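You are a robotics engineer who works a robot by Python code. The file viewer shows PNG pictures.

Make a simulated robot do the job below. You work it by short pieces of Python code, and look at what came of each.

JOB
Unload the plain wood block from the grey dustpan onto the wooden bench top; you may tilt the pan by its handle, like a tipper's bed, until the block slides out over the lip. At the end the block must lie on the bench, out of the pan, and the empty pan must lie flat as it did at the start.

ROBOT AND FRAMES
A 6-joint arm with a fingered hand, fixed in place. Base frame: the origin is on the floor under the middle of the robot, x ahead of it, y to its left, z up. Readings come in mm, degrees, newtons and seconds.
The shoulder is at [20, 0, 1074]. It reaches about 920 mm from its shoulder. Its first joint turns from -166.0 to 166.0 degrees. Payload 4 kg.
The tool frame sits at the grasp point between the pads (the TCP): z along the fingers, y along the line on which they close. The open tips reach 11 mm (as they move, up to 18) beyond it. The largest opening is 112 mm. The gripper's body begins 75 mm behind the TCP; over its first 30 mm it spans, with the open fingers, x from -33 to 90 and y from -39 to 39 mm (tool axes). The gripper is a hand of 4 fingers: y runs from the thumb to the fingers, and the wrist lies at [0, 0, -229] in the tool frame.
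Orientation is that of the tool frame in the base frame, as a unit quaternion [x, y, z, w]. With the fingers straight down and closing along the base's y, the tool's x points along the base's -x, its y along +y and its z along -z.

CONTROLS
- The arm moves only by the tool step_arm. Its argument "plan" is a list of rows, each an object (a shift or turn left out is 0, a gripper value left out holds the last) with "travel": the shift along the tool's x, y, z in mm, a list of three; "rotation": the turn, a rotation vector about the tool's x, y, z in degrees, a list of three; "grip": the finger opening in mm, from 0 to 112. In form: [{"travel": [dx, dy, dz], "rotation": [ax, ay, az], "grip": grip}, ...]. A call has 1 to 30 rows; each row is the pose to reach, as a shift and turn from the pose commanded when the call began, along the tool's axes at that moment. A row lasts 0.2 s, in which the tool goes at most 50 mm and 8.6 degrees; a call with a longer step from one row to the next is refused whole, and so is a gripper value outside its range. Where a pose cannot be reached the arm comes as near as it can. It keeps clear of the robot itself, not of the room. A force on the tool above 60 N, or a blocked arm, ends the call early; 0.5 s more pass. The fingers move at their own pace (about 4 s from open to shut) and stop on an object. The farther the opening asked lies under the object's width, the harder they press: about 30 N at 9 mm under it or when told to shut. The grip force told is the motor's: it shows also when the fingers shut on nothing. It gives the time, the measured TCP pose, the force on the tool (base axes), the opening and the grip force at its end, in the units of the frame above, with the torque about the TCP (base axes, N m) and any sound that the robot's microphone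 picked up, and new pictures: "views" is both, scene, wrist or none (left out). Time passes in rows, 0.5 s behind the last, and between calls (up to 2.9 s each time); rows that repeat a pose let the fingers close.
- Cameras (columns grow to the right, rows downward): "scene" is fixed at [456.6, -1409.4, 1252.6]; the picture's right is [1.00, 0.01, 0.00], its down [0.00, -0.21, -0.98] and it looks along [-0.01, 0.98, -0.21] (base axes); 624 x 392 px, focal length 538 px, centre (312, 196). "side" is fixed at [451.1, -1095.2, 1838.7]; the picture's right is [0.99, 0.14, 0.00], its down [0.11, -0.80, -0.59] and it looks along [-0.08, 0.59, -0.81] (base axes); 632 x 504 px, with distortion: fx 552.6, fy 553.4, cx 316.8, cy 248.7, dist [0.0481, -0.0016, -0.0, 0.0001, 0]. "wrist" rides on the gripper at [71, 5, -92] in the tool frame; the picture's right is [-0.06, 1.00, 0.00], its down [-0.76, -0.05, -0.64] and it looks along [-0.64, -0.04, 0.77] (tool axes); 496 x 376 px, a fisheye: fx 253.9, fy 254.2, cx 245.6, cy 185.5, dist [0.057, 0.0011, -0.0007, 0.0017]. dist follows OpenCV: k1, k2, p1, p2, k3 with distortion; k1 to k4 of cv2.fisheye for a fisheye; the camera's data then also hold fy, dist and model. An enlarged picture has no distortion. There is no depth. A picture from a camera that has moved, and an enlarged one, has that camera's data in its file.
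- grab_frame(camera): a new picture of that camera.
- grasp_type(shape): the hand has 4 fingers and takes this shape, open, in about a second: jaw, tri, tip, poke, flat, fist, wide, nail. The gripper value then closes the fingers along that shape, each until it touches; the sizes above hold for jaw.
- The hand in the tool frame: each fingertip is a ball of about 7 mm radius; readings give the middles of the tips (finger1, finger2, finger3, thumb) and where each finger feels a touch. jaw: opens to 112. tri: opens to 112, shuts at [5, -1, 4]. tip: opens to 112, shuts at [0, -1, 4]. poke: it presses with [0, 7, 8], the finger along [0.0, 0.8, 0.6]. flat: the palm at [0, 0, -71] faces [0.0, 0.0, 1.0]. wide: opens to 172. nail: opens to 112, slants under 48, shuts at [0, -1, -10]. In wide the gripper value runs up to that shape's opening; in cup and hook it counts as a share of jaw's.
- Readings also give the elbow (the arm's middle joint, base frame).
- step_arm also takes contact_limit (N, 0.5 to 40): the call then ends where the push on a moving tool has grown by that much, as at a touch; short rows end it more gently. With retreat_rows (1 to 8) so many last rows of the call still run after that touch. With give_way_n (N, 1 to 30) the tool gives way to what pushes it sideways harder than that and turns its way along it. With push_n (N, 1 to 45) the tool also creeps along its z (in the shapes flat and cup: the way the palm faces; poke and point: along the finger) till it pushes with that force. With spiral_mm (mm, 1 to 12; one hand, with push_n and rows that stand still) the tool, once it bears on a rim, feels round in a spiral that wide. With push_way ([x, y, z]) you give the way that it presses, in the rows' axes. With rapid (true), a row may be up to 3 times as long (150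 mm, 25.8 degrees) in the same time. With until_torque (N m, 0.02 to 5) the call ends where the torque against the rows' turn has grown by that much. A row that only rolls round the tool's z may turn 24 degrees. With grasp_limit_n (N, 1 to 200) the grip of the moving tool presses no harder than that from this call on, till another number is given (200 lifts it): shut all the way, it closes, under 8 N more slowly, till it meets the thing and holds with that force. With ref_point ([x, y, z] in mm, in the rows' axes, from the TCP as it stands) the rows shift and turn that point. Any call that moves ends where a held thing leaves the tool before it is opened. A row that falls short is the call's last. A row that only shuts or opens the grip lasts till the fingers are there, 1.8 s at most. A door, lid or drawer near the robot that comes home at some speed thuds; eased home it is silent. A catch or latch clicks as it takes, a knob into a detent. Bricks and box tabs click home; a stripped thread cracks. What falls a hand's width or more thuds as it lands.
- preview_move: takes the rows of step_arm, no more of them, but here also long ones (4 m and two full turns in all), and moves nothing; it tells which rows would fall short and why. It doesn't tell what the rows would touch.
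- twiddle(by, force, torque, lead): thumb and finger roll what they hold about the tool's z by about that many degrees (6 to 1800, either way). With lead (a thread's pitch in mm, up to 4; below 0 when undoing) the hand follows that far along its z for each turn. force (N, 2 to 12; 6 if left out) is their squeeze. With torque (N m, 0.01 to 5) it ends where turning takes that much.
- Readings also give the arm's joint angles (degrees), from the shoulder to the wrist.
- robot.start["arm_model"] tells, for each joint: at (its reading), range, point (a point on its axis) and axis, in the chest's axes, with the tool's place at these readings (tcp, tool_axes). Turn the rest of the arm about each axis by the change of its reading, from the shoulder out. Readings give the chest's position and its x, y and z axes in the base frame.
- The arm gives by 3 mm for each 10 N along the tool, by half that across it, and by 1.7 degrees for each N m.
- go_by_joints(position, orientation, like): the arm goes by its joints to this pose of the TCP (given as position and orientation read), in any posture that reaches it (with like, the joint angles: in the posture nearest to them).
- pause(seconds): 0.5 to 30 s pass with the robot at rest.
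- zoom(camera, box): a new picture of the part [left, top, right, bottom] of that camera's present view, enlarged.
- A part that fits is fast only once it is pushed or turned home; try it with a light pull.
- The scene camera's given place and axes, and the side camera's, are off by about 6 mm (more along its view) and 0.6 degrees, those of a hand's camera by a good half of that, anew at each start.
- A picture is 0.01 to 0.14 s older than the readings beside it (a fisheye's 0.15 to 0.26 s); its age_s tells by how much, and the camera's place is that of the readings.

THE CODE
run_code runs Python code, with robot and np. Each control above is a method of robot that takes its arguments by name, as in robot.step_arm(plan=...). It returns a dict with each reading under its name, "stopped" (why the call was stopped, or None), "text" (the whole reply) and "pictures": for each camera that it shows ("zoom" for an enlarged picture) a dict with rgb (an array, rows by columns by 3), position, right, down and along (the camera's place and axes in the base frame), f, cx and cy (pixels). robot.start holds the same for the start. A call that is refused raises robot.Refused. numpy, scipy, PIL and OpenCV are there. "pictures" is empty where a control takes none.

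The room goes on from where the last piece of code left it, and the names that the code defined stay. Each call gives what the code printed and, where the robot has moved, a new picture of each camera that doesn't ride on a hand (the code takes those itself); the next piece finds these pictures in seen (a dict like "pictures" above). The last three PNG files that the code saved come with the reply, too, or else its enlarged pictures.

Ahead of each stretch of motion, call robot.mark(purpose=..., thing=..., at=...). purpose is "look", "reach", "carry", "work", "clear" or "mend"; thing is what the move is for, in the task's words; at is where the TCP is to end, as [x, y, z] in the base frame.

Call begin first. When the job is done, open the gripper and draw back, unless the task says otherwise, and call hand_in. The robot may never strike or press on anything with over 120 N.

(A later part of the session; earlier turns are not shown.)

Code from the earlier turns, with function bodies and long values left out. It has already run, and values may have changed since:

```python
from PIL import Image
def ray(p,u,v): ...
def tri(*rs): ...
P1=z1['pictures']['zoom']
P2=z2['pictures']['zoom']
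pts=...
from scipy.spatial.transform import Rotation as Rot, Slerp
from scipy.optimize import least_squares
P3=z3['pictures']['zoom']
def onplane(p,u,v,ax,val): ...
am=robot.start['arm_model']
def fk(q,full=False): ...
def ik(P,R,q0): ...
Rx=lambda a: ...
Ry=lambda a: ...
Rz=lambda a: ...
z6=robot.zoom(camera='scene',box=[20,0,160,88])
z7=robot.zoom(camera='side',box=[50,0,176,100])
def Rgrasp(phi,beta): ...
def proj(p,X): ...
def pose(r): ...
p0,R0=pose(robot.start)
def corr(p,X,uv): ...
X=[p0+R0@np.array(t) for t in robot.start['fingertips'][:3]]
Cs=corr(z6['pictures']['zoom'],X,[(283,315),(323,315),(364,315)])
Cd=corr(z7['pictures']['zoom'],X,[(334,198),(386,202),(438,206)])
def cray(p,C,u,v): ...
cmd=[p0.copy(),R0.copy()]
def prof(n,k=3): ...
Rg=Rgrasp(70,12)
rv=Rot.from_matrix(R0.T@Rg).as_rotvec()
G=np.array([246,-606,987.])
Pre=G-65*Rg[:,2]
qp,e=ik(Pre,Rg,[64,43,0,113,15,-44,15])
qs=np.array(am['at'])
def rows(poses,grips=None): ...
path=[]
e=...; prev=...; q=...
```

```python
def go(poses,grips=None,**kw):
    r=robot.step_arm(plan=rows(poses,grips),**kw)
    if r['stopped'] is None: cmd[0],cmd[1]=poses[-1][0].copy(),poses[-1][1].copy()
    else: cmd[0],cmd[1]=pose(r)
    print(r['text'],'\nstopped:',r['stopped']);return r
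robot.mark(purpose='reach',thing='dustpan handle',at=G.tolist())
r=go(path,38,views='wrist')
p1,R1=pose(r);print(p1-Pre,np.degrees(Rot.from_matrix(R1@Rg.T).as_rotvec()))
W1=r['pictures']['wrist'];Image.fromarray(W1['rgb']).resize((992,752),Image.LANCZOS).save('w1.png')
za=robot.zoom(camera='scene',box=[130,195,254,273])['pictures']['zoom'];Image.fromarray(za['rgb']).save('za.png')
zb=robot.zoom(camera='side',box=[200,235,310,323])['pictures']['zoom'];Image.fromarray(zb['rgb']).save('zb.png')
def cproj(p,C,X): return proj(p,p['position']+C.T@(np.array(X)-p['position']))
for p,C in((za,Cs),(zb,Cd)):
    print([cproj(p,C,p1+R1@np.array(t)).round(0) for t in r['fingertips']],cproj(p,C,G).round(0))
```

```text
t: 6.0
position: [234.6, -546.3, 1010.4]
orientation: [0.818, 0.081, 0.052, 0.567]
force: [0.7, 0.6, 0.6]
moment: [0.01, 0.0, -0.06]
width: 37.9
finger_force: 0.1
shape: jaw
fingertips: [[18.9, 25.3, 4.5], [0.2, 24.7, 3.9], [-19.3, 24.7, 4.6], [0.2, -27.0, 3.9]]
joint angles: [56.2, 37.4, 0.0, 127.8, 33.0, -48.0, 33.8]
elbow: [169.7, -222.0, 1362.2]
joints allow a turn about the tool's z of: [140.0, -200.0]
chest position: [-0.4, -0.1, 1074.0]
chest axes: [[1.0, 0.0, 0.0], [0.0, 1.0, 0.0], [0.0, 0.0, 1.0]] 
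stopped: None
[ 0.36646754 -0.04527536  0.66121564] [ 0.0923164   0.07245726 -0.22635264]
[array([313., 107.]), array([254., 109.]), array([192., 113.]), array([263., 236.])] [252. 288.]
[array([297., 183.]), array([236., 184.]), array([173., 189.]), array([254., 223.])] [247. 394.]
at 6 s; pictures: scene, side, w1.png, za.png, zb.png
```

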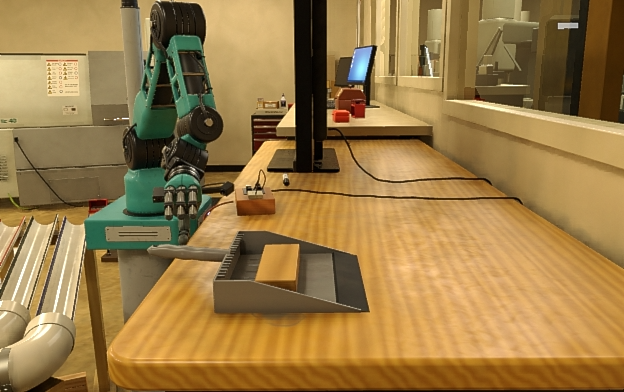

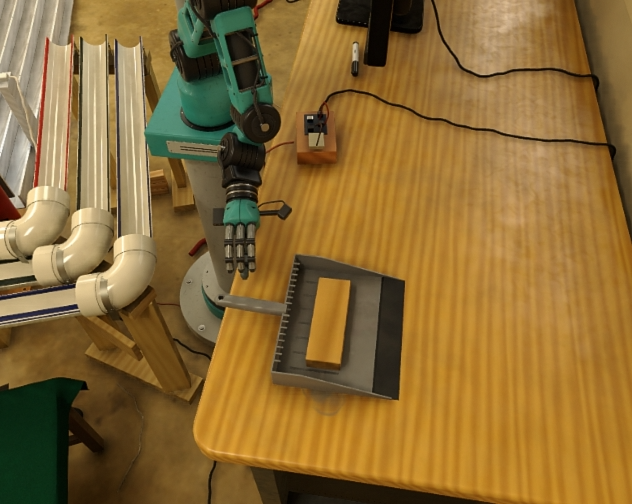

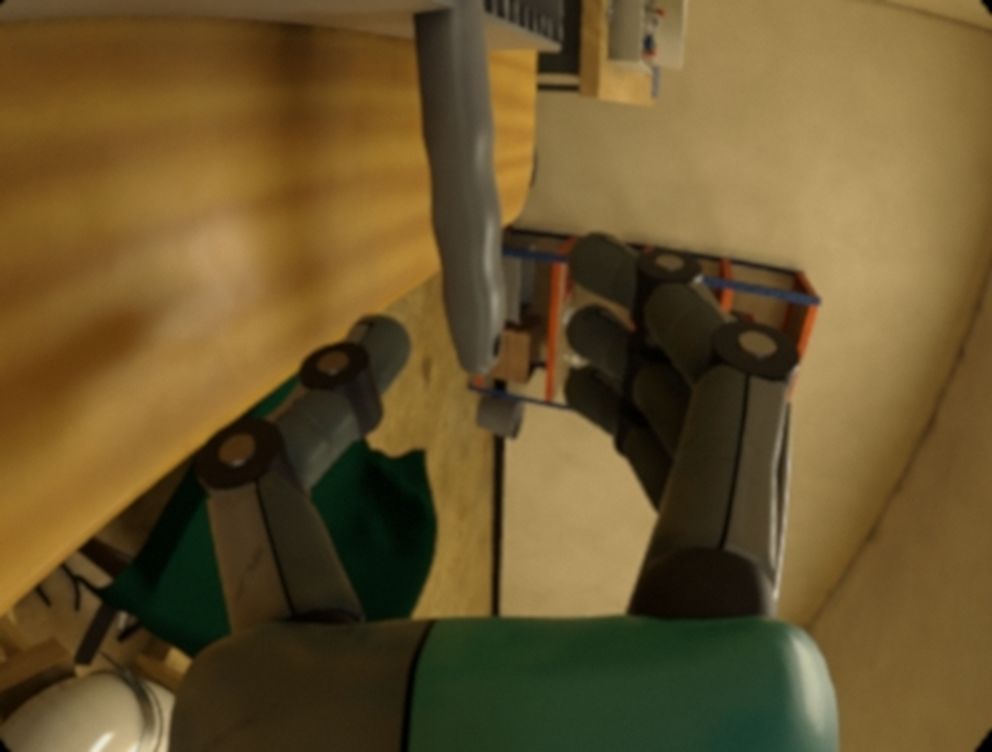

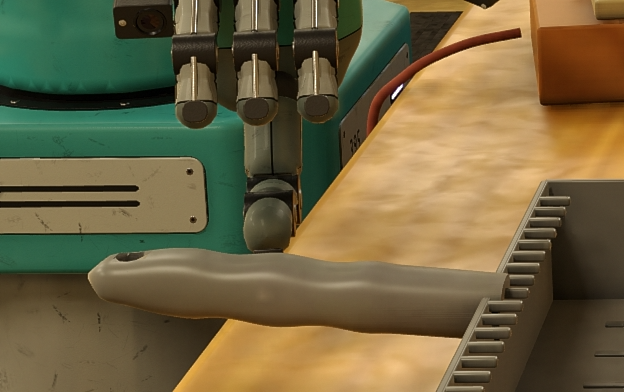

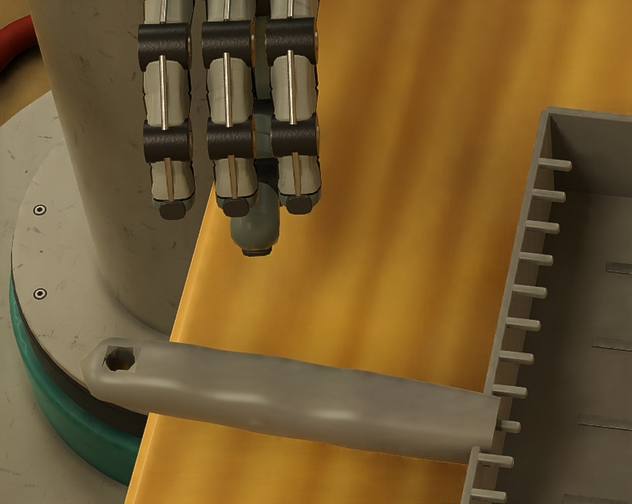

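```python
import cv2
def fray(p,u,v):
    K=np.array([[p['f'],0,p['cx']],[0,p['fy'],p['cy']],[0,0,1]])
    x,y=cv2.fisheye.undistortPoints(np.array([[[u,v]]],float),K,np.array(p['dist'],float))[0,0]
    d=p['right']*x+p['down']*y+p['along'];return np.array(p['position']),d/np.linalg.norm(d)
def fproj(p,X):
    K=np.array([[p['f'],0,p['cx']],[0,p['fy'],p['cy']],[0,0,1]]);d=np.array(X)-p['position']
    c=np.array([d@p['right'],d@p['down'],d@p['along']])
    return cv2.fisheye.projectPoints(c.reshape(1,1,3),np.zeros(3),np.zeros(3),K,np.array(p['dist'],float))[0][0,0]
X=[p1+R1@np.array(t) for t in r['fingertips']]
Cs2=corr(za,X,[(318,102),(257,104),(196,108),(267,229)])
Cd2=corr(zb,X,[(299,189),(235,191),(172,194),(254,227)])
T={}
for k,(a,b) in pts.items():
    x,e=tri(cray(P1,Cs2,*a),cray(P2,Cd2,*b));T[k]=x;print(k,x.round(1),e)
def plane(r1,r2): n=np.cross(r1[1],r2[1]);n/=np.linalg.norm(n);return n,n@r1[0]
pl=[plane(cray(za,Cs2,180,282.5),cray(za,Cs2,450,303)),plane(cray(zb,Cd2,180,382),cray(zb,Cd2,460,425)),plane(fray(W1,472/2,280/2),fray(W1,455/2,100/2))]
for x in(225,246,280):
    for s in([0,1],[1,2]):
        A=np.array([pl[i][0][1:] for i in s]);b=np.array([pl[i][1]-pl[i][0][0]*x for i in s]);yz=np.linalg.solve(A,b)
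        print(x,s,yz.round(1),(R1.T@(np.r_[x,yz]-p1)).round(1))
im=np.array(Image.fromarray(W1['rgb']).resize((992,752),Image.LANCZOS))
for x in X+[G,T['tip']]:
    cv2.circle(im,tuple(int(round(a)) for a in fproj(W1,x)*2),3,(255,0,0),-1)
Image.fromarray(im).save('w1.png')
```

```text
nbt [ 318.9 -723.2  984. ] [0.0, 0.0]
nbb [ 319.7 -724.6  938. ] [0.5, 0.5]
fbt [ 319.8 -480.5  983.8] [0.7, 0.7]
nl [ 532.9 -724.   940.2] [1.6, 1.6]
fl [ 533.2 -483.9  941.5] [1.6, 1.6]
tip [ 193.3 -602.7  987.1] [0.7, 0.7]
b_nl [ 371.4 -687.8  971.1] [0.2, 0.2]
b_nr [ 430.1 -687.7  971.3] [1.3, 1.3]
b_fl [ 370.9 -518.8  971.3] [1.0, 1.0]
b_fr [ 430.1 -517.   971. ] [1.4, 1.4]
hole [ 205.1 -599.8  993.5] [0.3, 0.3]
nsideend [ 520.8 -723.2  943.3] [1.5, 1.5]
nsideknee [ 372.2 -723.6  984.4] [1.6, 1.6]
225 [0, 1] [-601.4  985.1] [-19.8  -5.4  57.9]
225 [1, 2] [-599.8  982.3] [-19.5  -8.6  57.4]
246 [0, 1] [-601.3  983.5] [ 0.8 -5.4 62.1]
246 [1, 2] [-599.5  980.4] [ 1.2 -9.  61.5]
280 [0, 1] [-601.2  980.9] [34.3 -5.4 68.8]
280 [1, 2] [-599.1  977.3] [34.7 -9.5 68.2]
at 6 s; pictures: w1.png
```

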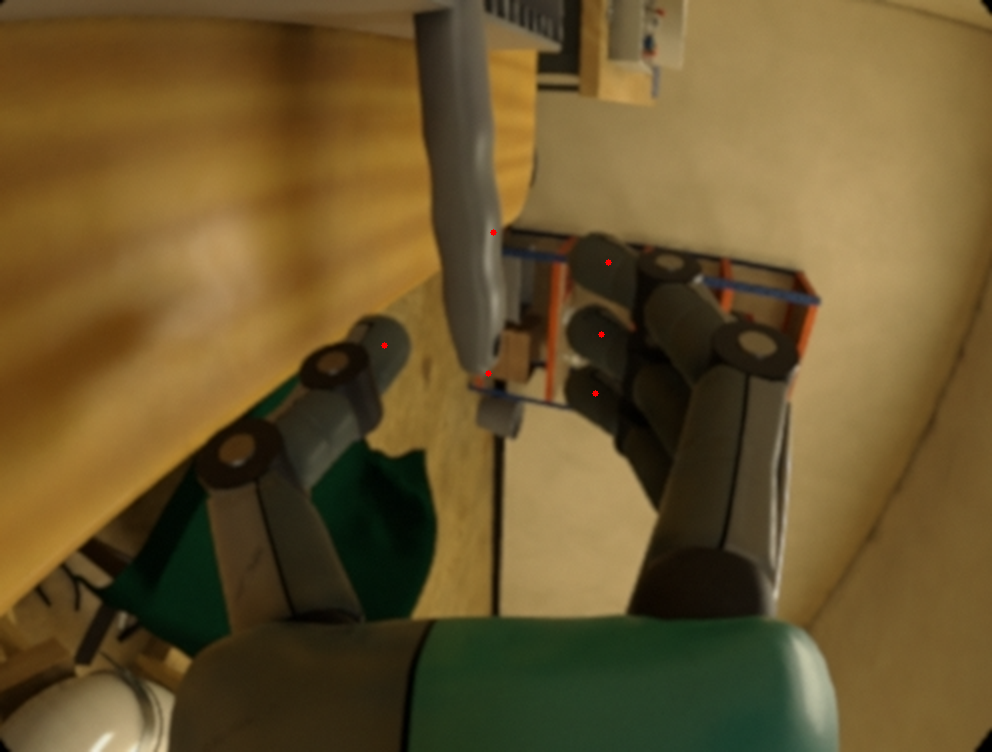

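```python
def toolpt(u,v,x):
    o,d=fray(W1,(u+7)/2,v/2);o=R1.T@(o-p1);d=R1.T@d;return o+d*(x-o[0])/d[0]
J=[toolpt(333,363,9),toolpt(236,450,10),toolpt(299,370,9),toolpt(196,465,10),toolpt(668,263,27),toolpt(757,345,27)]
print(np.round(J,1))
H=np.array([246,-601,983.])
for phi in(70,66,62):
    Rg=Rgrasp(phi,6);G=H-1.5*Rg[:,2]
    print(phi,[(G+Rg@j).round(1) for j in J[:4]],(G+Rg@[0,-27,4]).round(1))
```

```text
[[  9.  -31.6 -13.6]
 [ 10.  -44.1 -38. ]
 [  9.  -38.7 -15.3]
 [ 10.  -51.  -41.6]
 [ 27.   34.4 -11.5]
 [ 27.   41.  -36.9]]
70 [array([ 251.5, -575.2,  958.3]), array([ 249.6, -548. ,  955. ]), array([ 250.8, -571.2,  952.2]), array([ 248.8, -542.3,  949.7])] [ 244.2 -594.1  956.8]
66 [array([ 251.6, -573.6,  960.1]), array([ 249.9, -546.2,  958.8]), array([ 251. , -569.2,  954.4]), array([ 249.2, -540.2,  953.9])] [ 244.2 -592.3  957.4]
62 [array([ 251.8, -572.1,  962.1]), array([ 250.2, -544.7,  962.6]), array([ 251.1, -567.3,  956.7]), array([ 249.5, -538.3,  958.2])] [ 244.3 -590.5  958. ]
at 6 s; pictures: none, as the robot has not moved
```

```python
Rg0=cmd[1].copy();Rg=Rgrasp(70,6);G=H-1.5*Rg[:,2]
def lerp(a,b,s,sr=None):
    sr=s if sr is None else sr
    return (a[0]+s*(b[0]-a[0]),Rot.from_rotvec(Rot.from_matrix(b[1]@a[1].T).as_rotvec()*sr).as_matrix()@a[1])
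d=G-cmd[0];dz=(d@Rg[:,2])*Rg[:,2]
path=[(cmd[0]+s*dz+min(1,s*2)*(d-dz),lerp(cmd,(G,Rg),min(1,s*1.4))[1]) for s in prof(7,2)]
robot.mark(purpose='reach',thing='dustpan handle',at=G.tolist())
r=go(path,None,views='wrist',contact_limit=10)
W2=r['pictures']['wrist'];Image.fromarray(W2['rgb']).resize((992,752),Image.LANCZOS).save('w2.png')
za2=robot.zoom(camera='scene',box=[130,210,254,288])['pictures']['zoom'];Image.fromarray(za2['rgb']).save('za.png')
zb2=robot.zoom(camera='side',box=[200,245,310,333])['pictures']['zoom'];Image.fromarray(zb2['rgb']).save('zb.png')
```

```text
t: 8.9
position: [246.0, -599.7, 982.9]
orientation: [0.821, 0.05, 0.013, 0.569]
force: [-0.4, -0.5, -0.4]
moment: [0.02, -0.01, 0.0]
width: 37.9
finger_force: 0.1
shape: jaw
fingertips: [[18.9, 25.3, 4.5], [0.2, 24.7, 3.9], [-19.3, 24.7, 4.6], [0.2, -27.0, 3.9]]
joint angles: [55.5, 45.5, 0.0, 114.4, 37.3, -40.0, 35.1]
elbow: [191.5, -250.5, 1323.9]
joints allow a turn about the tool's z of: [130.0, -200.0]
chest position: [-0.4, -0.1, 1074.0]
chest axes: [[1.0, 0.0, 0.0], [0.0, 1.0, 0.0], [0.0, 0.0, 1.0]] 
stopped: None
at 9 s; pictures: scene, side, w2.png, za.png, zb.png
```

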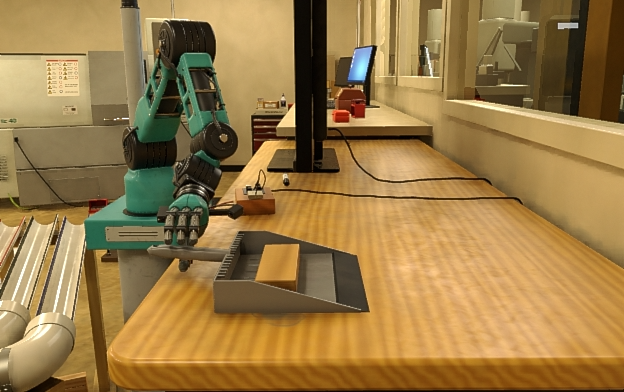

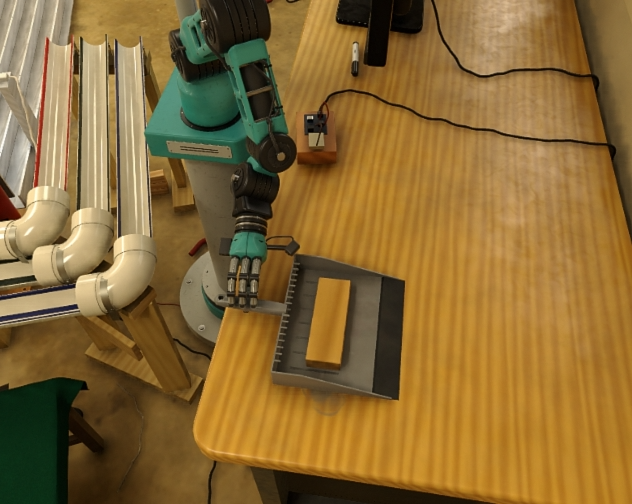

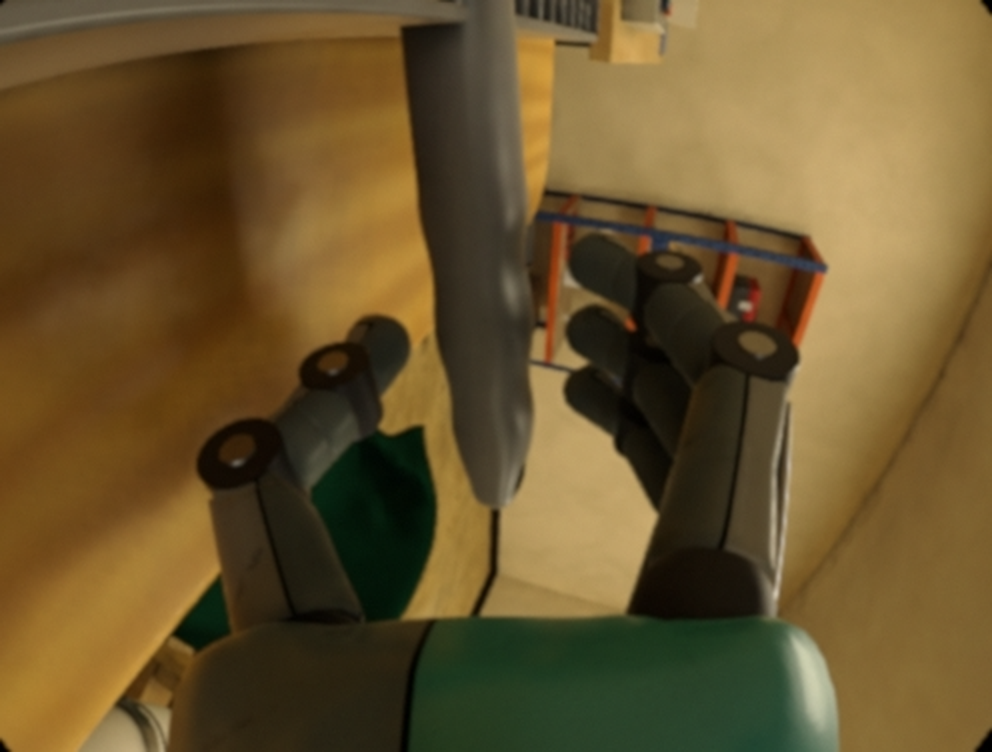

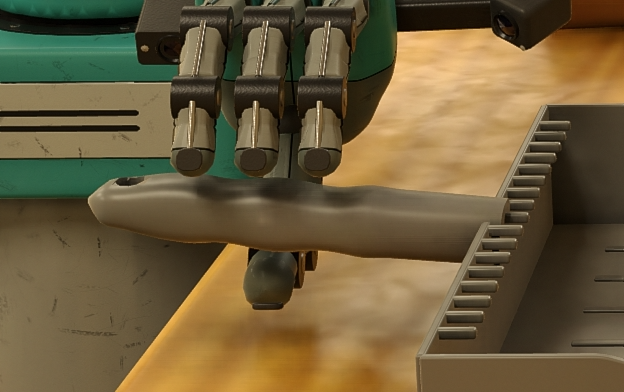

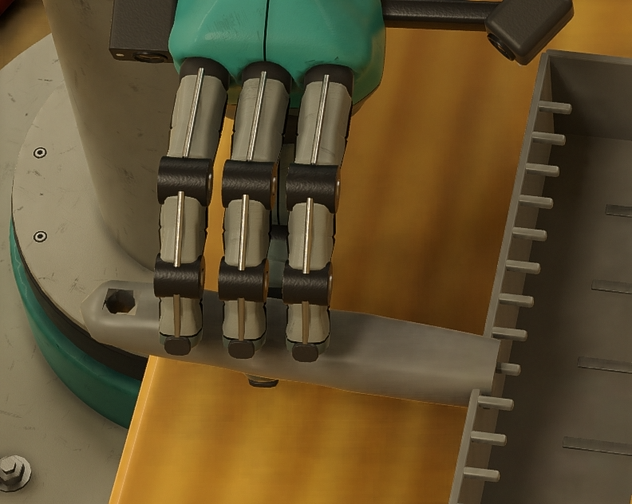

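```python
robot.mark(purpose='reach',thing='dustpan handle',at=G.tolist())
r=go([(cmd[0],cmd[1])],0,views='wrist')
W3=r['pictures']['wrist'];Image.fromarray(W3['rgb']).resize((992,752),Image.LANCZOS).save('w3.png')
def look(b1=[135,200,385,340],b2=[200,240,420,420]):
    a=robot.zoom(camera='scene',box=b1)['pictures']['zoom'];Image.fromarray(a['rgb']).save('za.png')
    b=robot.zoom(camera='side',box=b2)['pictures']['zoom'];Image.fromarray(b['rgb']).save('zb.png');return a,b
A,B=look()
```

```text
t: 10.5
position: [246.1, -600.0, 983.4]
orientation: [0.819, 0.051, 0.011, 0.571]
force: [0.8, -1.5, 0.4]
mean force: [-0.08, -0.29, 0.95]
moment: [-0.21, 0.0, 0.04]
width: 20.7
finger_force: 29.8
shape: jaw
fingertips: [[19.4, 14.7, 4.4], [0.1, 15.7, 3.5], [-19.1, 16.6, 4.8], [0.6, -17.2, 2.3]]
touch: [[19.4, 11.7, 4.9], [-0.2, 12.4, 4.7], [-19.4, 12.8, 4.9], [0.2, -12.8, 1.9]]
joint angles: [55.4, 45.7, 0.0, 114.4, 37.6, -40.4, 35.4]
elbow: [191.8, -248.9, 1318.4]
joints allow a turn about the tool's z of: [130.0, -200.0]
chest position: [-0.4, -0.1, 1074.0]
chest axes: [[1.0, 0.0, 0.0], [0.0, 1.0, 0.0], [0.0, 0.0, 1.0]] 
stopped: None
at 11 s; pictures: scene, side, w3.png, za.png, zb.png
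```

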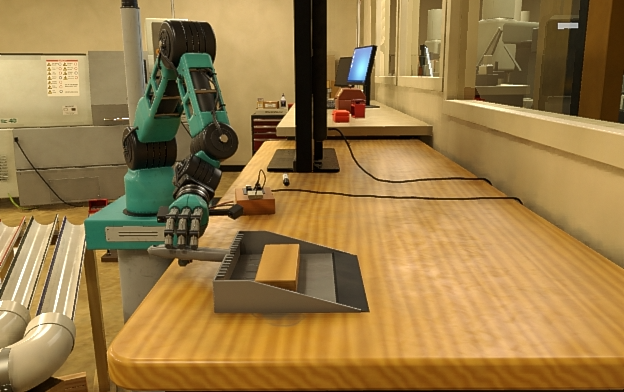

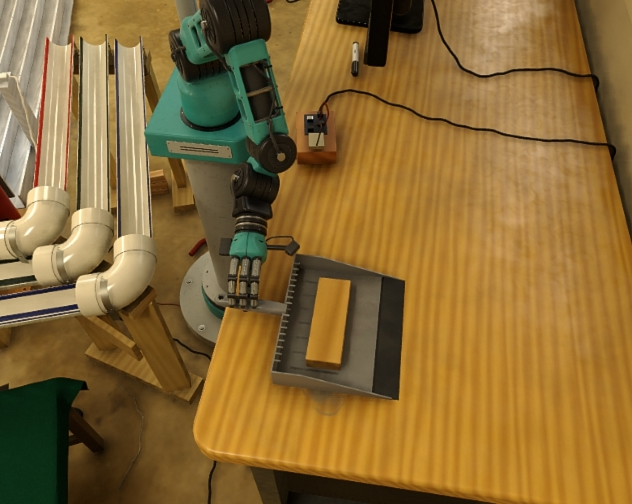

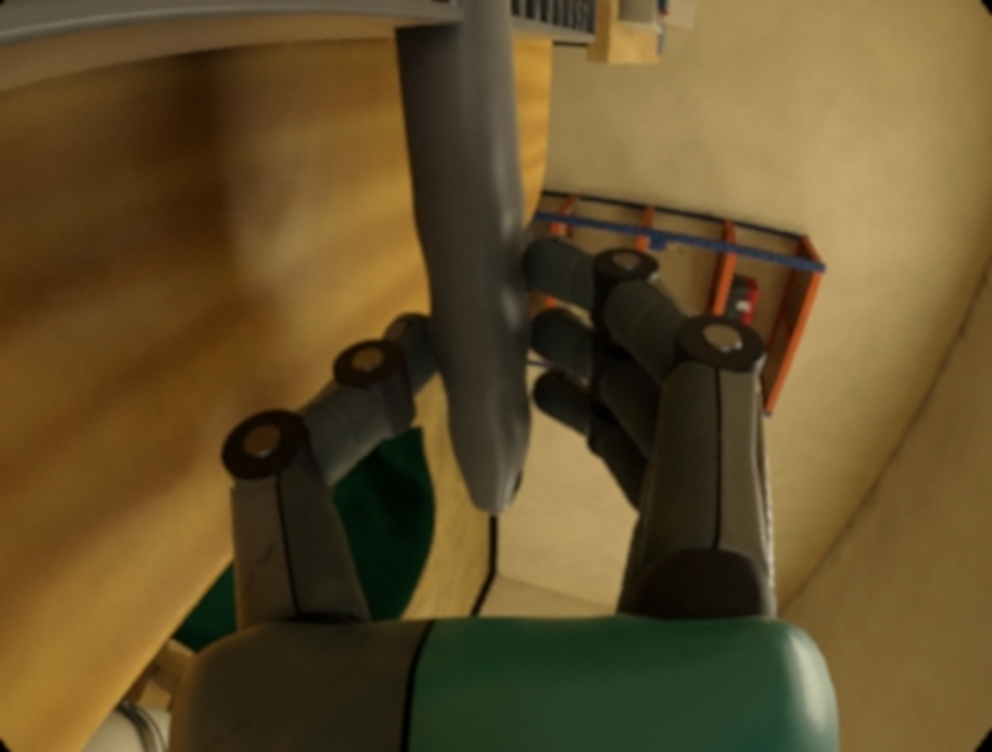

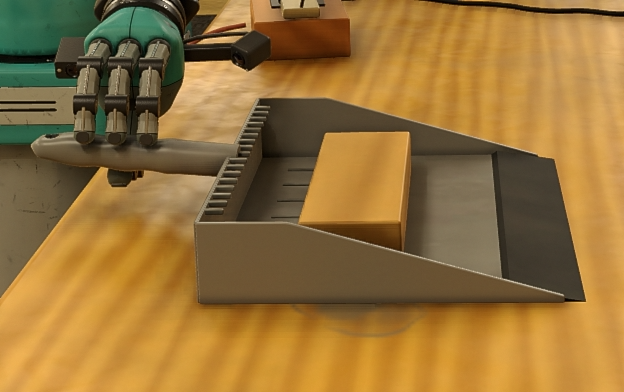

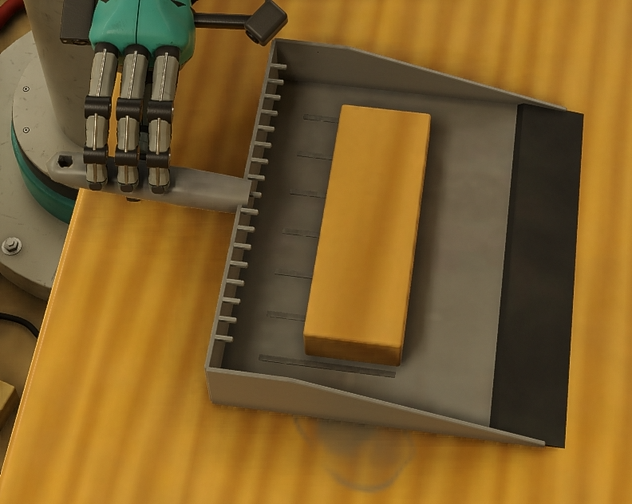

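```python
L=np.array([533,-602,939.5]);Gc,Rc=cmd[0].copy(),cmd[1].copy()
def pan(th,dx,dz=0): return (L+[dx,0,dz]+Ry(th)@(Gc-L),Ry(th)@Rc)
S=prof(10,3)
path=[pan(13*s,75*s**1.4) for s in S]
print(robot.preview_move(plan=rows(path+[pan(t,75) for t in(20,30,35,40,45,48,52)]))['text'])
robot.mark(purpose='work',thing='dustpan',at=path[-1][0].tolist())
r=go(path,None,views='wrist')
W3=r['pictures']['wrist'];Image.fromarray(W3['rgb']).resize((992,752),Image.LANCZOS).save('w3.png')
A,B=look([170,150,470,338],[230,220,480,420])
```

```text
would fall short: row 17 (row 17: the arm can't take that pose from this posture; short by 15.0 mm and 3.0 degrees; no clear posture reaches the last pose from here; it does with the tool turned by [2.0, -5.0, 14.0] degrees about the base axes)
fingertips at the last pose, as now bent (base frame): [[488.0, -607.0, 1184.0], [478.0, -609.0, 1200.0], [468.0, -611.0, 1216.0], [453.0, -596.0, 1184.0]]
t: 11.9
position: [286.6, -598.6, 1016.5]
orientation: [0.817, 0.09, -0.038, 0.568]
force: [0.1, -0.3, -2.8]
moment: [-0.05, -0.03, 0.02]
width: 4.8
finger_force: 30.4
shape: jaw
fingertips: [[18.6, -4.2, -2.1], [-0.3, 8.9, 3.4], [-19.0, -3.9, -1.2], [0.0, 2.1, -4.9]]
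touch: [-, -, -, [1.9, -12.8, -29.5]]
joint angles: [49.8, 43.6, 0.0, 108.3, 41.1, -29.1, 28.2]
elbow: [211.1, -223.7, 1331.4]
joints allow a turn about the tool's z of: [140.0, -200.0]
chest position: [-0.4, -0.1, 1074.0]
chest axes: [[1.0, 0.0, 0.0], [0.0, 1.0, 0.0], [0.0, 0.0, 1.0]]
stopped in row 6: the held thing left the tool; the commanded pose is now the measured one 
stopped: stopped in row 6: the held thing left the tool; the commanded pose is now the measured one
at 12 s; pictures: scene, side, w3.png, za.png, zb.png
```

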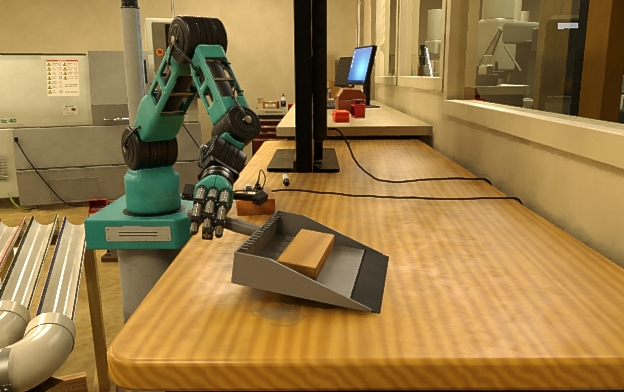

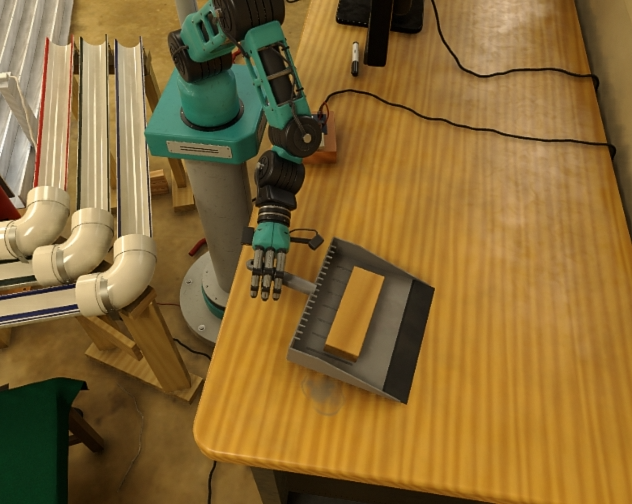

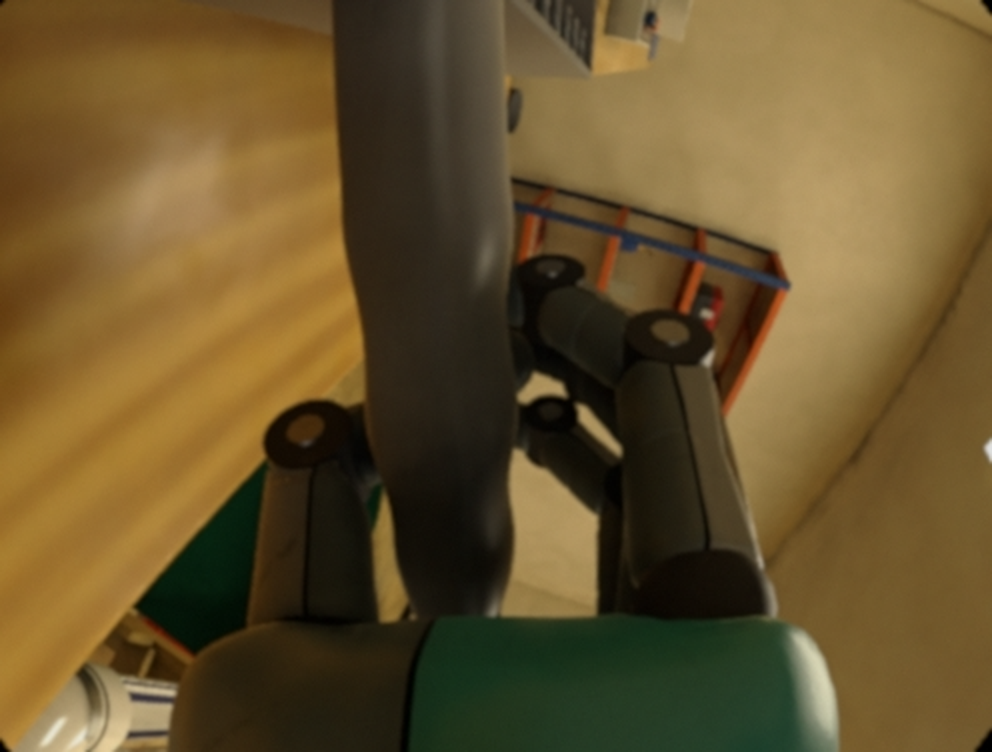

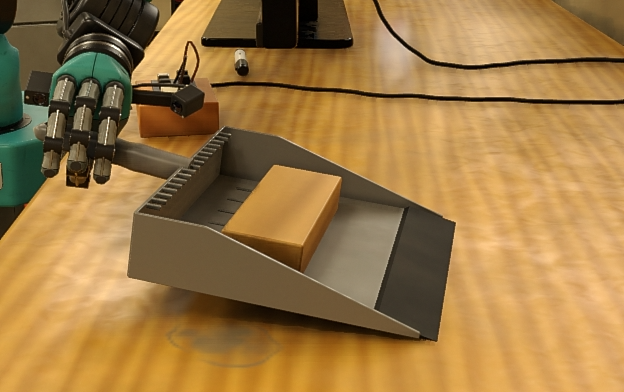

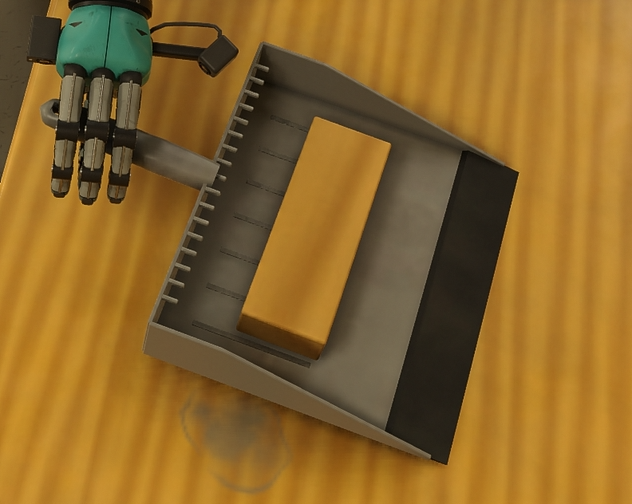

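```python
p2,R2=pose(r)
def fitpan(obs,x0=None):
    # obs: list of (picture,C,key,uv)
    def f(x):
        R=Rot.from_rotvec(x[3:]).as_matrix()
        return np.concatenate([cproj(p,C,L+x[:3]+R@(T[k]-L))-(np.array(uv)-res0[k][0 if C is Cs2 else 1]*p['f']) for p,C,k,uv in obs])
    s=least_squares(f,np.zeros(6),x_scale=[1,1,1,.005,.005,.005]);R=Rot.from_rotvec(s.x[3:])
    print('lip shift',s.x[:3].round(1),'yaw,pitch,roll',R.as_euler('ZYX',degrees=True).round(1),'rms',np.sqrt(np.mean(s.fun**2)).round(2))
    return s.x[:3],R.as_matrix()
res0={k:((np.array(a)-cproj(P1,Cs2,T[k]))/P1['f'],(np.array(b)-cproj(P2,Cd2,T[k]))/P2['f']) for k,(a,b) in pts.items()}
oa={'nbt':(134,212),'nbb':(127,276),'fbt':(223,127),'nl':(437,341),'fl':(456,222)}
ob={'nbt':(147,321),'nbb':(144,352),'fbt':(262,42),'nl':(447,464),'fl':(519,172)}
tp,Rp=fitpan([(A,Cs2,k,v) for k,v in oa.items()]+[(B,Cd2,k,v) for k,v in ob.items()])
M=lambda x:L+tp+Rp@(np.array(x)-L)
print('corners',M(T['nl']).round(1),M(T['fl']).round(1))
for x in(195,225,246,280):
    h=M([x,-601,983-(x-246)*.078]);print(x,h.round(1),(R2.T@(h-p2)).round(1))
a,b=look([170,175,274,240],[235,235,335,315])
zw=robot.zoom(camera='wrist',box=[110,100,390,312])['pictures']['zoom'];Image.fromarray(zw['rgb']).save('zw.png')
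```

```text
lip shift [35.2 -7.6  0.7] yaw,pitch,roll [-10.5   8.2   0. ] rms 0.8
corners [ 546.  -729.6  940.8] [ 590.2 -493.5  942.1]
195 [ 246.1 -548.9 1035.6] [-37.7  -6.9 -54.8]
225 [ 275.  -554.2 1029. ] [ -8.8  -5.7 -46.4]
246 [ 295.2 -558.  1024.4] [ 11.4  -4.8 -40.4]
280 [ 327.9 -564.  1016.9] [ 44.   -3.5 -30.8]
at 12 s; pictures: za.png, zb.png, zw.png
```

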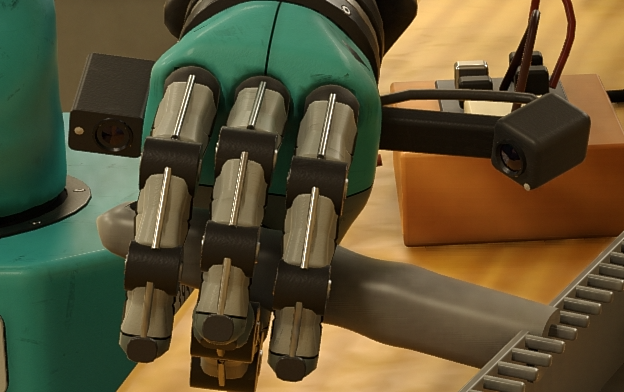

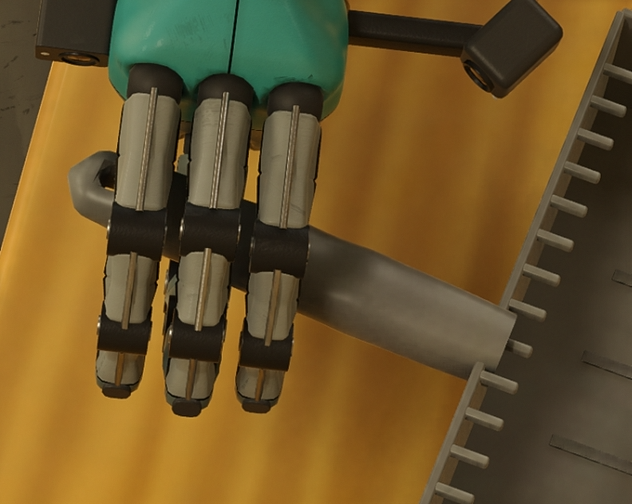

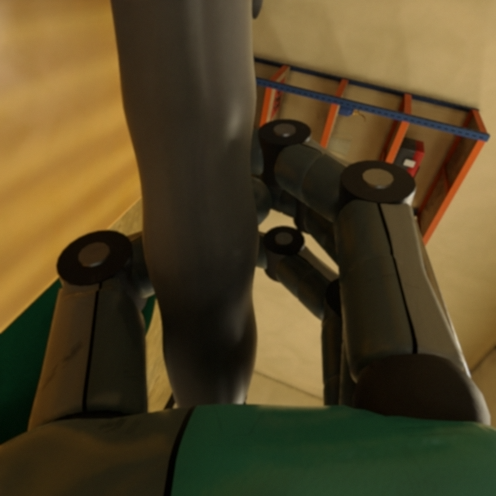

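```python
Jt={112:(toolpt(232,368,9),toolpt(236,456,10)),38:(toolpt(333,363,9),toolpt(236,450,10)),21:(toolpt(367,359,9),toolpt(262,441,10)),0:(None,toolpt(305,430,10))}
for k,v in Jt.items():print(k,[None if a is None else a.round(1) for a in v])
print('fingers',toolpt(625,262,27).round(1),toolpt(722,337,27).round(1),toolpt(551,268,27).round(1),toolpt(670,332,27).round(1))
m=np.array([v[1][1:] for v in Jt.values()])
s=least_squares(lambda x:np.linalg.norm(m-x[:2],axis=1)-x[2],[-20,-75,40]);print(s.x,s.fun)
print('thumb base seen',toolpt(290,618,9).round(1),toolpt(305,618,9).round(1))
def thumb(w):
    ws=[0,21,38];f=lambda a:np.array([np.interp(w,ws,[p[i] for p in a]) for i in(0,1)])
    return [np.array([-24,-78.]),f([(-31,-36),(-38,-37),(-44,-38)]),f([(-14,-15),(-24,-13.5),(-31.6,-13.6)]),f([(2,-5),(-18.5,3.5),(-27,4)])]
def fing(w):
    ws=[0,21,38];f=lambda a:np.array([np.interp(w,ws,[p[i] for p in a]) for i in(0,1)])
    return [np.array([24,-78.]),f([(29,-34),(36,-36),(41,-37)]),f([(12,-11),(26,-11),(34,-11.5)]),f([(-4,-2),(16.5,4),(25,4)])]
def clear(dy,dz,phi,w):
    # TCP at (dy,dz) from handle centre; returns thumb-handle, finger-handle, thumb-bench
    c,s=np.cos(np.radians(phi)),np.sin(np.radians(phi));Mx=np.array([[-c,-s],[s,-c]]);out=[]
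    for ch,rs in((thumb(w),[9.5,9,8]),(fing(w),[8.5,8,7])):
        best=99;low=99
        for i in range(3):
            for t in np.linspace(0,1,15):
                p=np.array([dy,dz])+Mx@(ch[i]*(1-t)+ch[i+1]*t)
                best=min(best,np.linalg.norm(np.maximum(np.abs(p)-11,0))-rs[i]);low=min(low,p[1]-rs[i]+44)
        out+= [best,low]
    return np.round([out[0],out[2],out[1]],1)
print('now',clear(-43,-9.9,70,0))
for w,dy,phi in((0,-43,70),(10,-40,70),(20,-36,70),(28,-28,70),(32,-20,70),(32,-10,72),(32,0,74),(30,3,76),(26,3.5,79),(22,3.5,80)):
    print(w,dy,phi,[(dz,clear(dy,dz,phi,w).tolist()) for dz in(-11,-8,-5,-2,0,1)])
```

```text
112 [array([  9. , -55.4, -13.4]), array([ 10. , -43.5, -39.4])]
38 [array([  9. , -31.6, -13.6]), array([ 10. , -44.1, -38. ])]
21 [array([  9. , -24.4, -12.8]), array([ 10. , -39.6, -35.9])]
0 [None, array([ 10. , -31.9, -33.4])]
fingers [ 27.   26.3 -10.8] [ 27.   36.1 -34.6] [ 27.   12.5 -12.2] [ 27.   28.3 -32.9]
[-29.77490357 -54.06877978  20.76920567] [-0.64381607  0.74573222 -0.12043359  0.01851745]
thumb base seen [  9.  -26.2 -67.3] [  9.  -24.  -67.2]
now [-0.5 10.3  7.8]
0 -43 70 [(-11, [0.5, 9.6, 6.7]), (-8, [-2.2, 11.3, 9.7]), (-5, [-4.6, 13.0, 12.7]), (-2, [-7.4, 14.6, 15.7]), (0, [-8.5, 15.7, 17.7]), (1, [-9.2, 16.3, 18.7])]
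10 -40 70 [(-11, [4.1, 10.7, 3.7]), (-8, [1.7, 12.6, 6.7]), (-5, [-0.8, 14.5, 9.7]), (-2, [-3.3, 16.5, 12.7]), (0, [-5.0, 17.8, 14.7]), (1, [-5.8, 18.4, 15.7])]
20 -36 70 [(-11, [8.8, 11.9, 0.7]), (-8, [6.0, 14.1, 3.7]), (-5, [3.1, 16.3, 6.7]), (-2, [0.1, 18.5, 9.7]), (0, [-1.8, 20.0, 11.7]), (1, [-2.8, 20.7, 12.7])]
28 -28 70 [(-11, [11.9, 9.7, -1.7]), (-8, [8.9, 12.0, 1.3]), (-5, [5.9, 14.3, 4.3]), (-2, [2.9, 16.7, 7.3]), (0, [0.9, 18.2, 9.3]), (1, [-0.1, 19.0, 10.3])]
32 -20 70 [(-11, [13.5, 6.4, -3.0]), (-8, [10.5, 8.8, 0.0]), (-5, [7.5, 10.8, 3.0]), (-2, [4.5, 12.7, 6.0]), (0, [2.5, 14.0, 8.0]), (1, [1.5, 14.6, 9.0])]
32 -10 72 [(-11, [14.3, -1.3, -4.7]), (-8, [11.3, 0.7, -1.7]), (-5, [8.3, 2.7, 1.3]), (-2, [5.3, 4.6, 4.3]), (0, [3.3, 5.9, 6.3]), (1, [2.3, 6.6, 7.3])]
32 0 74 [(-11, [16.1, -7.0, -6.4]), (-8, [13.1, -6.0, -3.4]), (-5, [10.1, -3.0, -0.4]), (-2, [7.1, 0.0, 2.6]), (0, [5.1, 2.0, 4.6]), (1, [4.1, 3.0, 5.6])]
30 3 76 [(-11, [15.2, -7.0, -7.4]), (-8, [12.2, -6.6, -4.4]), (-5, [9.2, -3.6, -1.4]), (-2, [6.2, -0.6, 1.6]), (0, [4.2, 1.4, 3.6]), (1, [3.2, 2.4, 4.6])]
26 3.5 79 [(-11, [13.3, -7.0, -8.4]), (-8, [10.3, -7.0, -5.4]), (-5, [7.3, -5.1, -2.4]), (-2, [4.3, -2.1, 0.6]), (0, [2.3, -0.1, 2.6]), (1, [1.3, 0.9, 3.6])]
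22 3.5 80 [(-11, [11.3, -7.0, -7.8]), (-8, [8.3, -7.0, -4.8]), (-5, [5.3, -7.0, -1.8]), (-2, [2.3, -4.0, 1.2]), (0, [0.3, -2.0, 3.2]), (1, [-0.7, -1.0, 4.2])]
at 12 s; pictures: none, as the robot has not moved
```

```python
Rs=Rgrasp(70,4);Hn=np.array([291,-610.6,983.9])
Ps=Hn-Rs@np.array([0,-5.0,-43.3])+[0,0,-0.6];print(Ps)
d=Ps-cmd[0];a0=(cmd[0].copy(),cmd[1].copy())
Sh=np.r_[prof(9,3),1,1];Sv=prof(11,4)
path=[(a0[0]+np.array([d[0]*h,d[1]*h,d[2]*v]),lerp(a0,(Ps,Rs),v)[1]) for h,v in zip(Sh,Sv)]
robot.mark(purpose='mend',thing='dustpan',at=Ps.tolist())
r=go(path,None,views='wrist')
W3=r['pictures']['wrist'];Image.fromarray(W3['rgb']).resize((992,752),Image.LANCZOS).save('w3.png')
A,B=look([170,185,420,342],[230,235,470,427])
```

```text
[ 293.22067405 -652.89967559  973.01914149]
t: 14.6
position: [293.0, -653.8, 972.9]
orientation: [0.819, 0.043, -0.003, 0.573]
force: [-0.1, 0.0, 1.1]
moment: [0.02, 0.01, 0.03]
width: 0.8
finger_force: 2.6
shape: jaw
fingertips: [[18.9, -1.1, 2.0], [-0.3, 7.8, 5.2], [-18.5, -0.8, 1.9], [0.6, -2.3, -1.8]]
joint angles: [53.9, 52.9, 0.0, 96.4, 36.7, -29.9, 29.9]
elbow: [216.9, -270.4, 1278.5]
joints allow a turn about the tool's z of: [140.0, -200.0]
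chest position: [-0.4, -0.1, 1074.0]
chest axes: [[1.0, 0.0, 0.0], [0.0, 1.0, 0.0], [0.0, 0.0, 1.0]] 
stopped: None
at 15 s; pictures: scene, side, w3.png, za.png, zb.png
```

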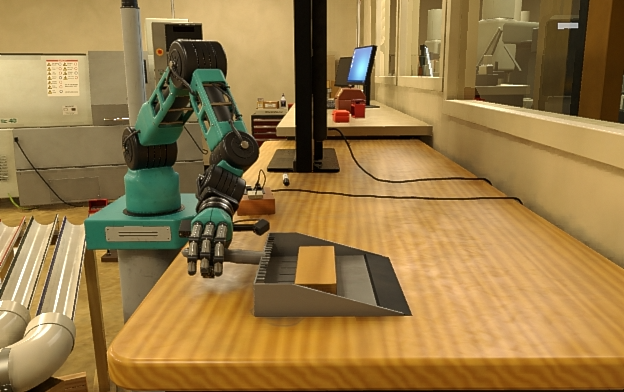

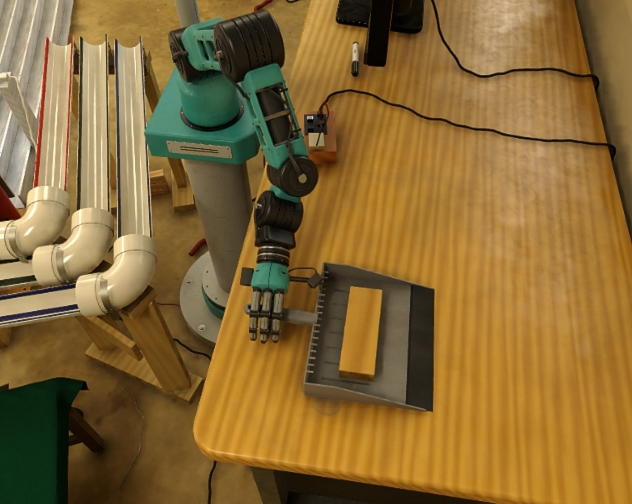

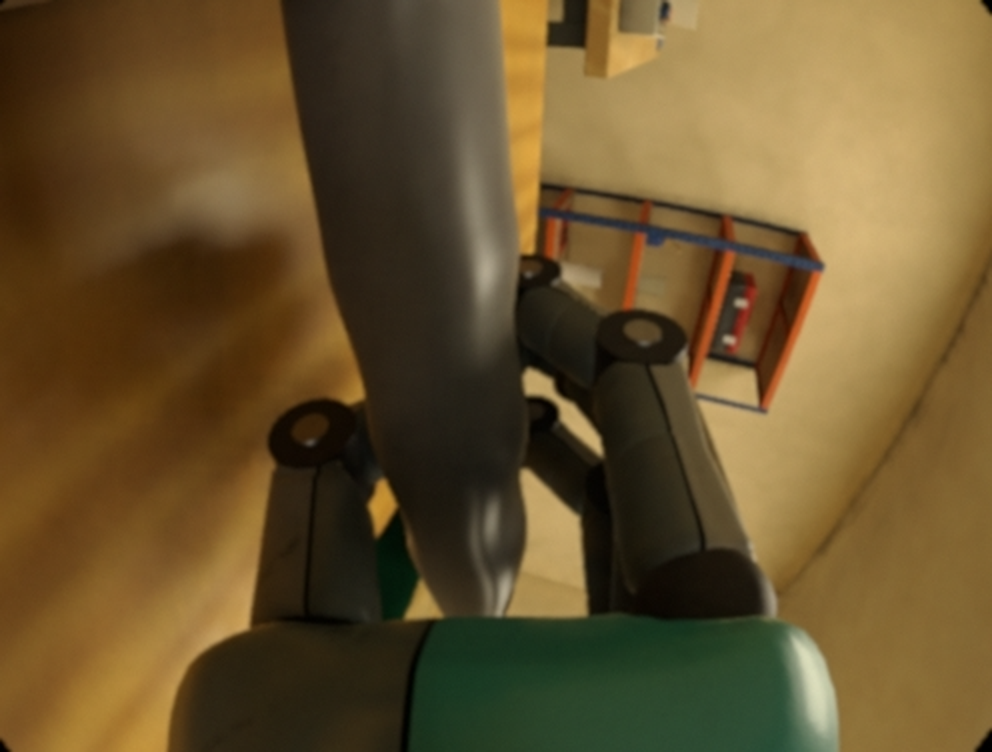

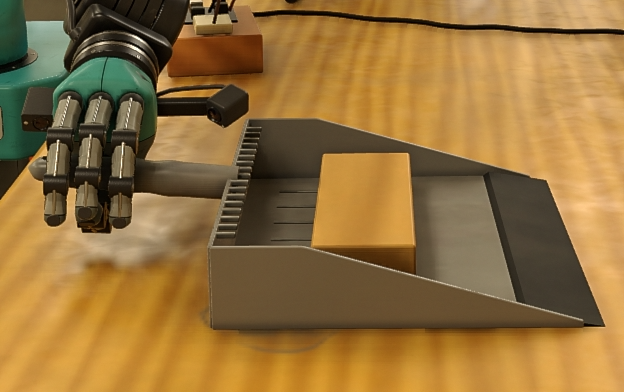

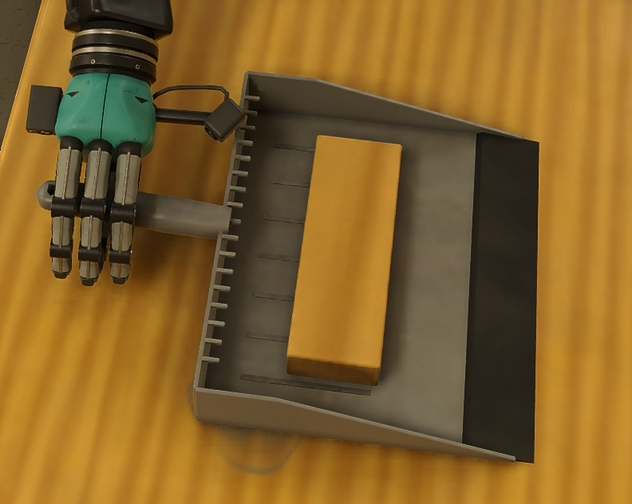

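```python
p2,R2=pose(r)
oa={'nbt':(208,246),'nbb':(210,329),'fbt':(247,119),'nl':(605,326),'fl':(546,180)}
ob={'nbt':(194,387),'nbb':(195,419),'fbt':(245,72),'nl':(534,463),'fl':(539,142)}
tp,Rp=fitpan([(A,Cs2,k,v) for k,v in oa.items()]+[(B,Cd2,k,v) for k,v in ob.items()])
print('corners',M(T['nl']).round(1),M(T['fl']).round(1))
for x in(195,219,238,257,280):
    h=M([x,-601,983-(x-246)*.078]);print(x,h.round(1),(R2.T@(h-p2)).round(1),(fproj(W3,h)*2-[7,0]).round(0))
# check the handle's depth with the tip as seen in the earlier wrist pictures
print('tip from wrist',tri(fray(W1,(478+7)/2,373/2),fray(W2,(495+7)/2,505/2)),T['tip'])
print('tip wrist+scene',tri(cray(P3,Cs2,45,180),fray(W2,(495+7)/2,505/2)))
a,b=look([170,205,274,285],[235,275,335,355])
for p,C in((a,Cs2),(b,Cd2)):
    print([cproj(p,C,p2+R2@np.array(t)).round(0) for t in r['fingertips']],cproj(p,C,M([280,-601,980.4])).round(0))
```

```text
lip shift [ 55.7 -12.4   0.7] yaw,pitch,roll [ 0.   0.  -0.1] rms 0.91
corners [ 588.7 -736.4  941. ] [ 588.9 -496.2  942. ]
195 [ 250.8 -613.3  987.9] [-40.2  -2.8 -45. ] [480. 620.]
219 [ 274.8 -613.3  986. ] [-16.2  -2.8 -43.3] [471. 563.]
238 [ 293.8 -613.3  984.5] [  2.8  -2.8 -41.9] [461. 499.]
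257 [ 312.8 -613.3  983. ] [ 21.9  -2.8 -40.6] [448. 410.]
280 [ 335.8 -613.3  981.2] [ 44.9  -2.8 -38.9] [427. 252.]
tip from wrist (array([ 196.15091163, -597.90584463,  988.15763169]), [0.5, 0.5]) [ 193.34408619 -602.70623419  987.1002075 ]
tip wrist+scene (array([ 192.28482612, -601.21830982,  987.58114797]), [0.1, 0.1])
[array([291., 331.]), array([225., 313.]), array([166., 326.]), array([232., 324.])] [388. 252.]
[array([252., 395.]), array([180., 396.]), array([118., 383.]), array([188., 376.])] [360. 258.]
at 15 s; pictures: za.png, zb.png
```

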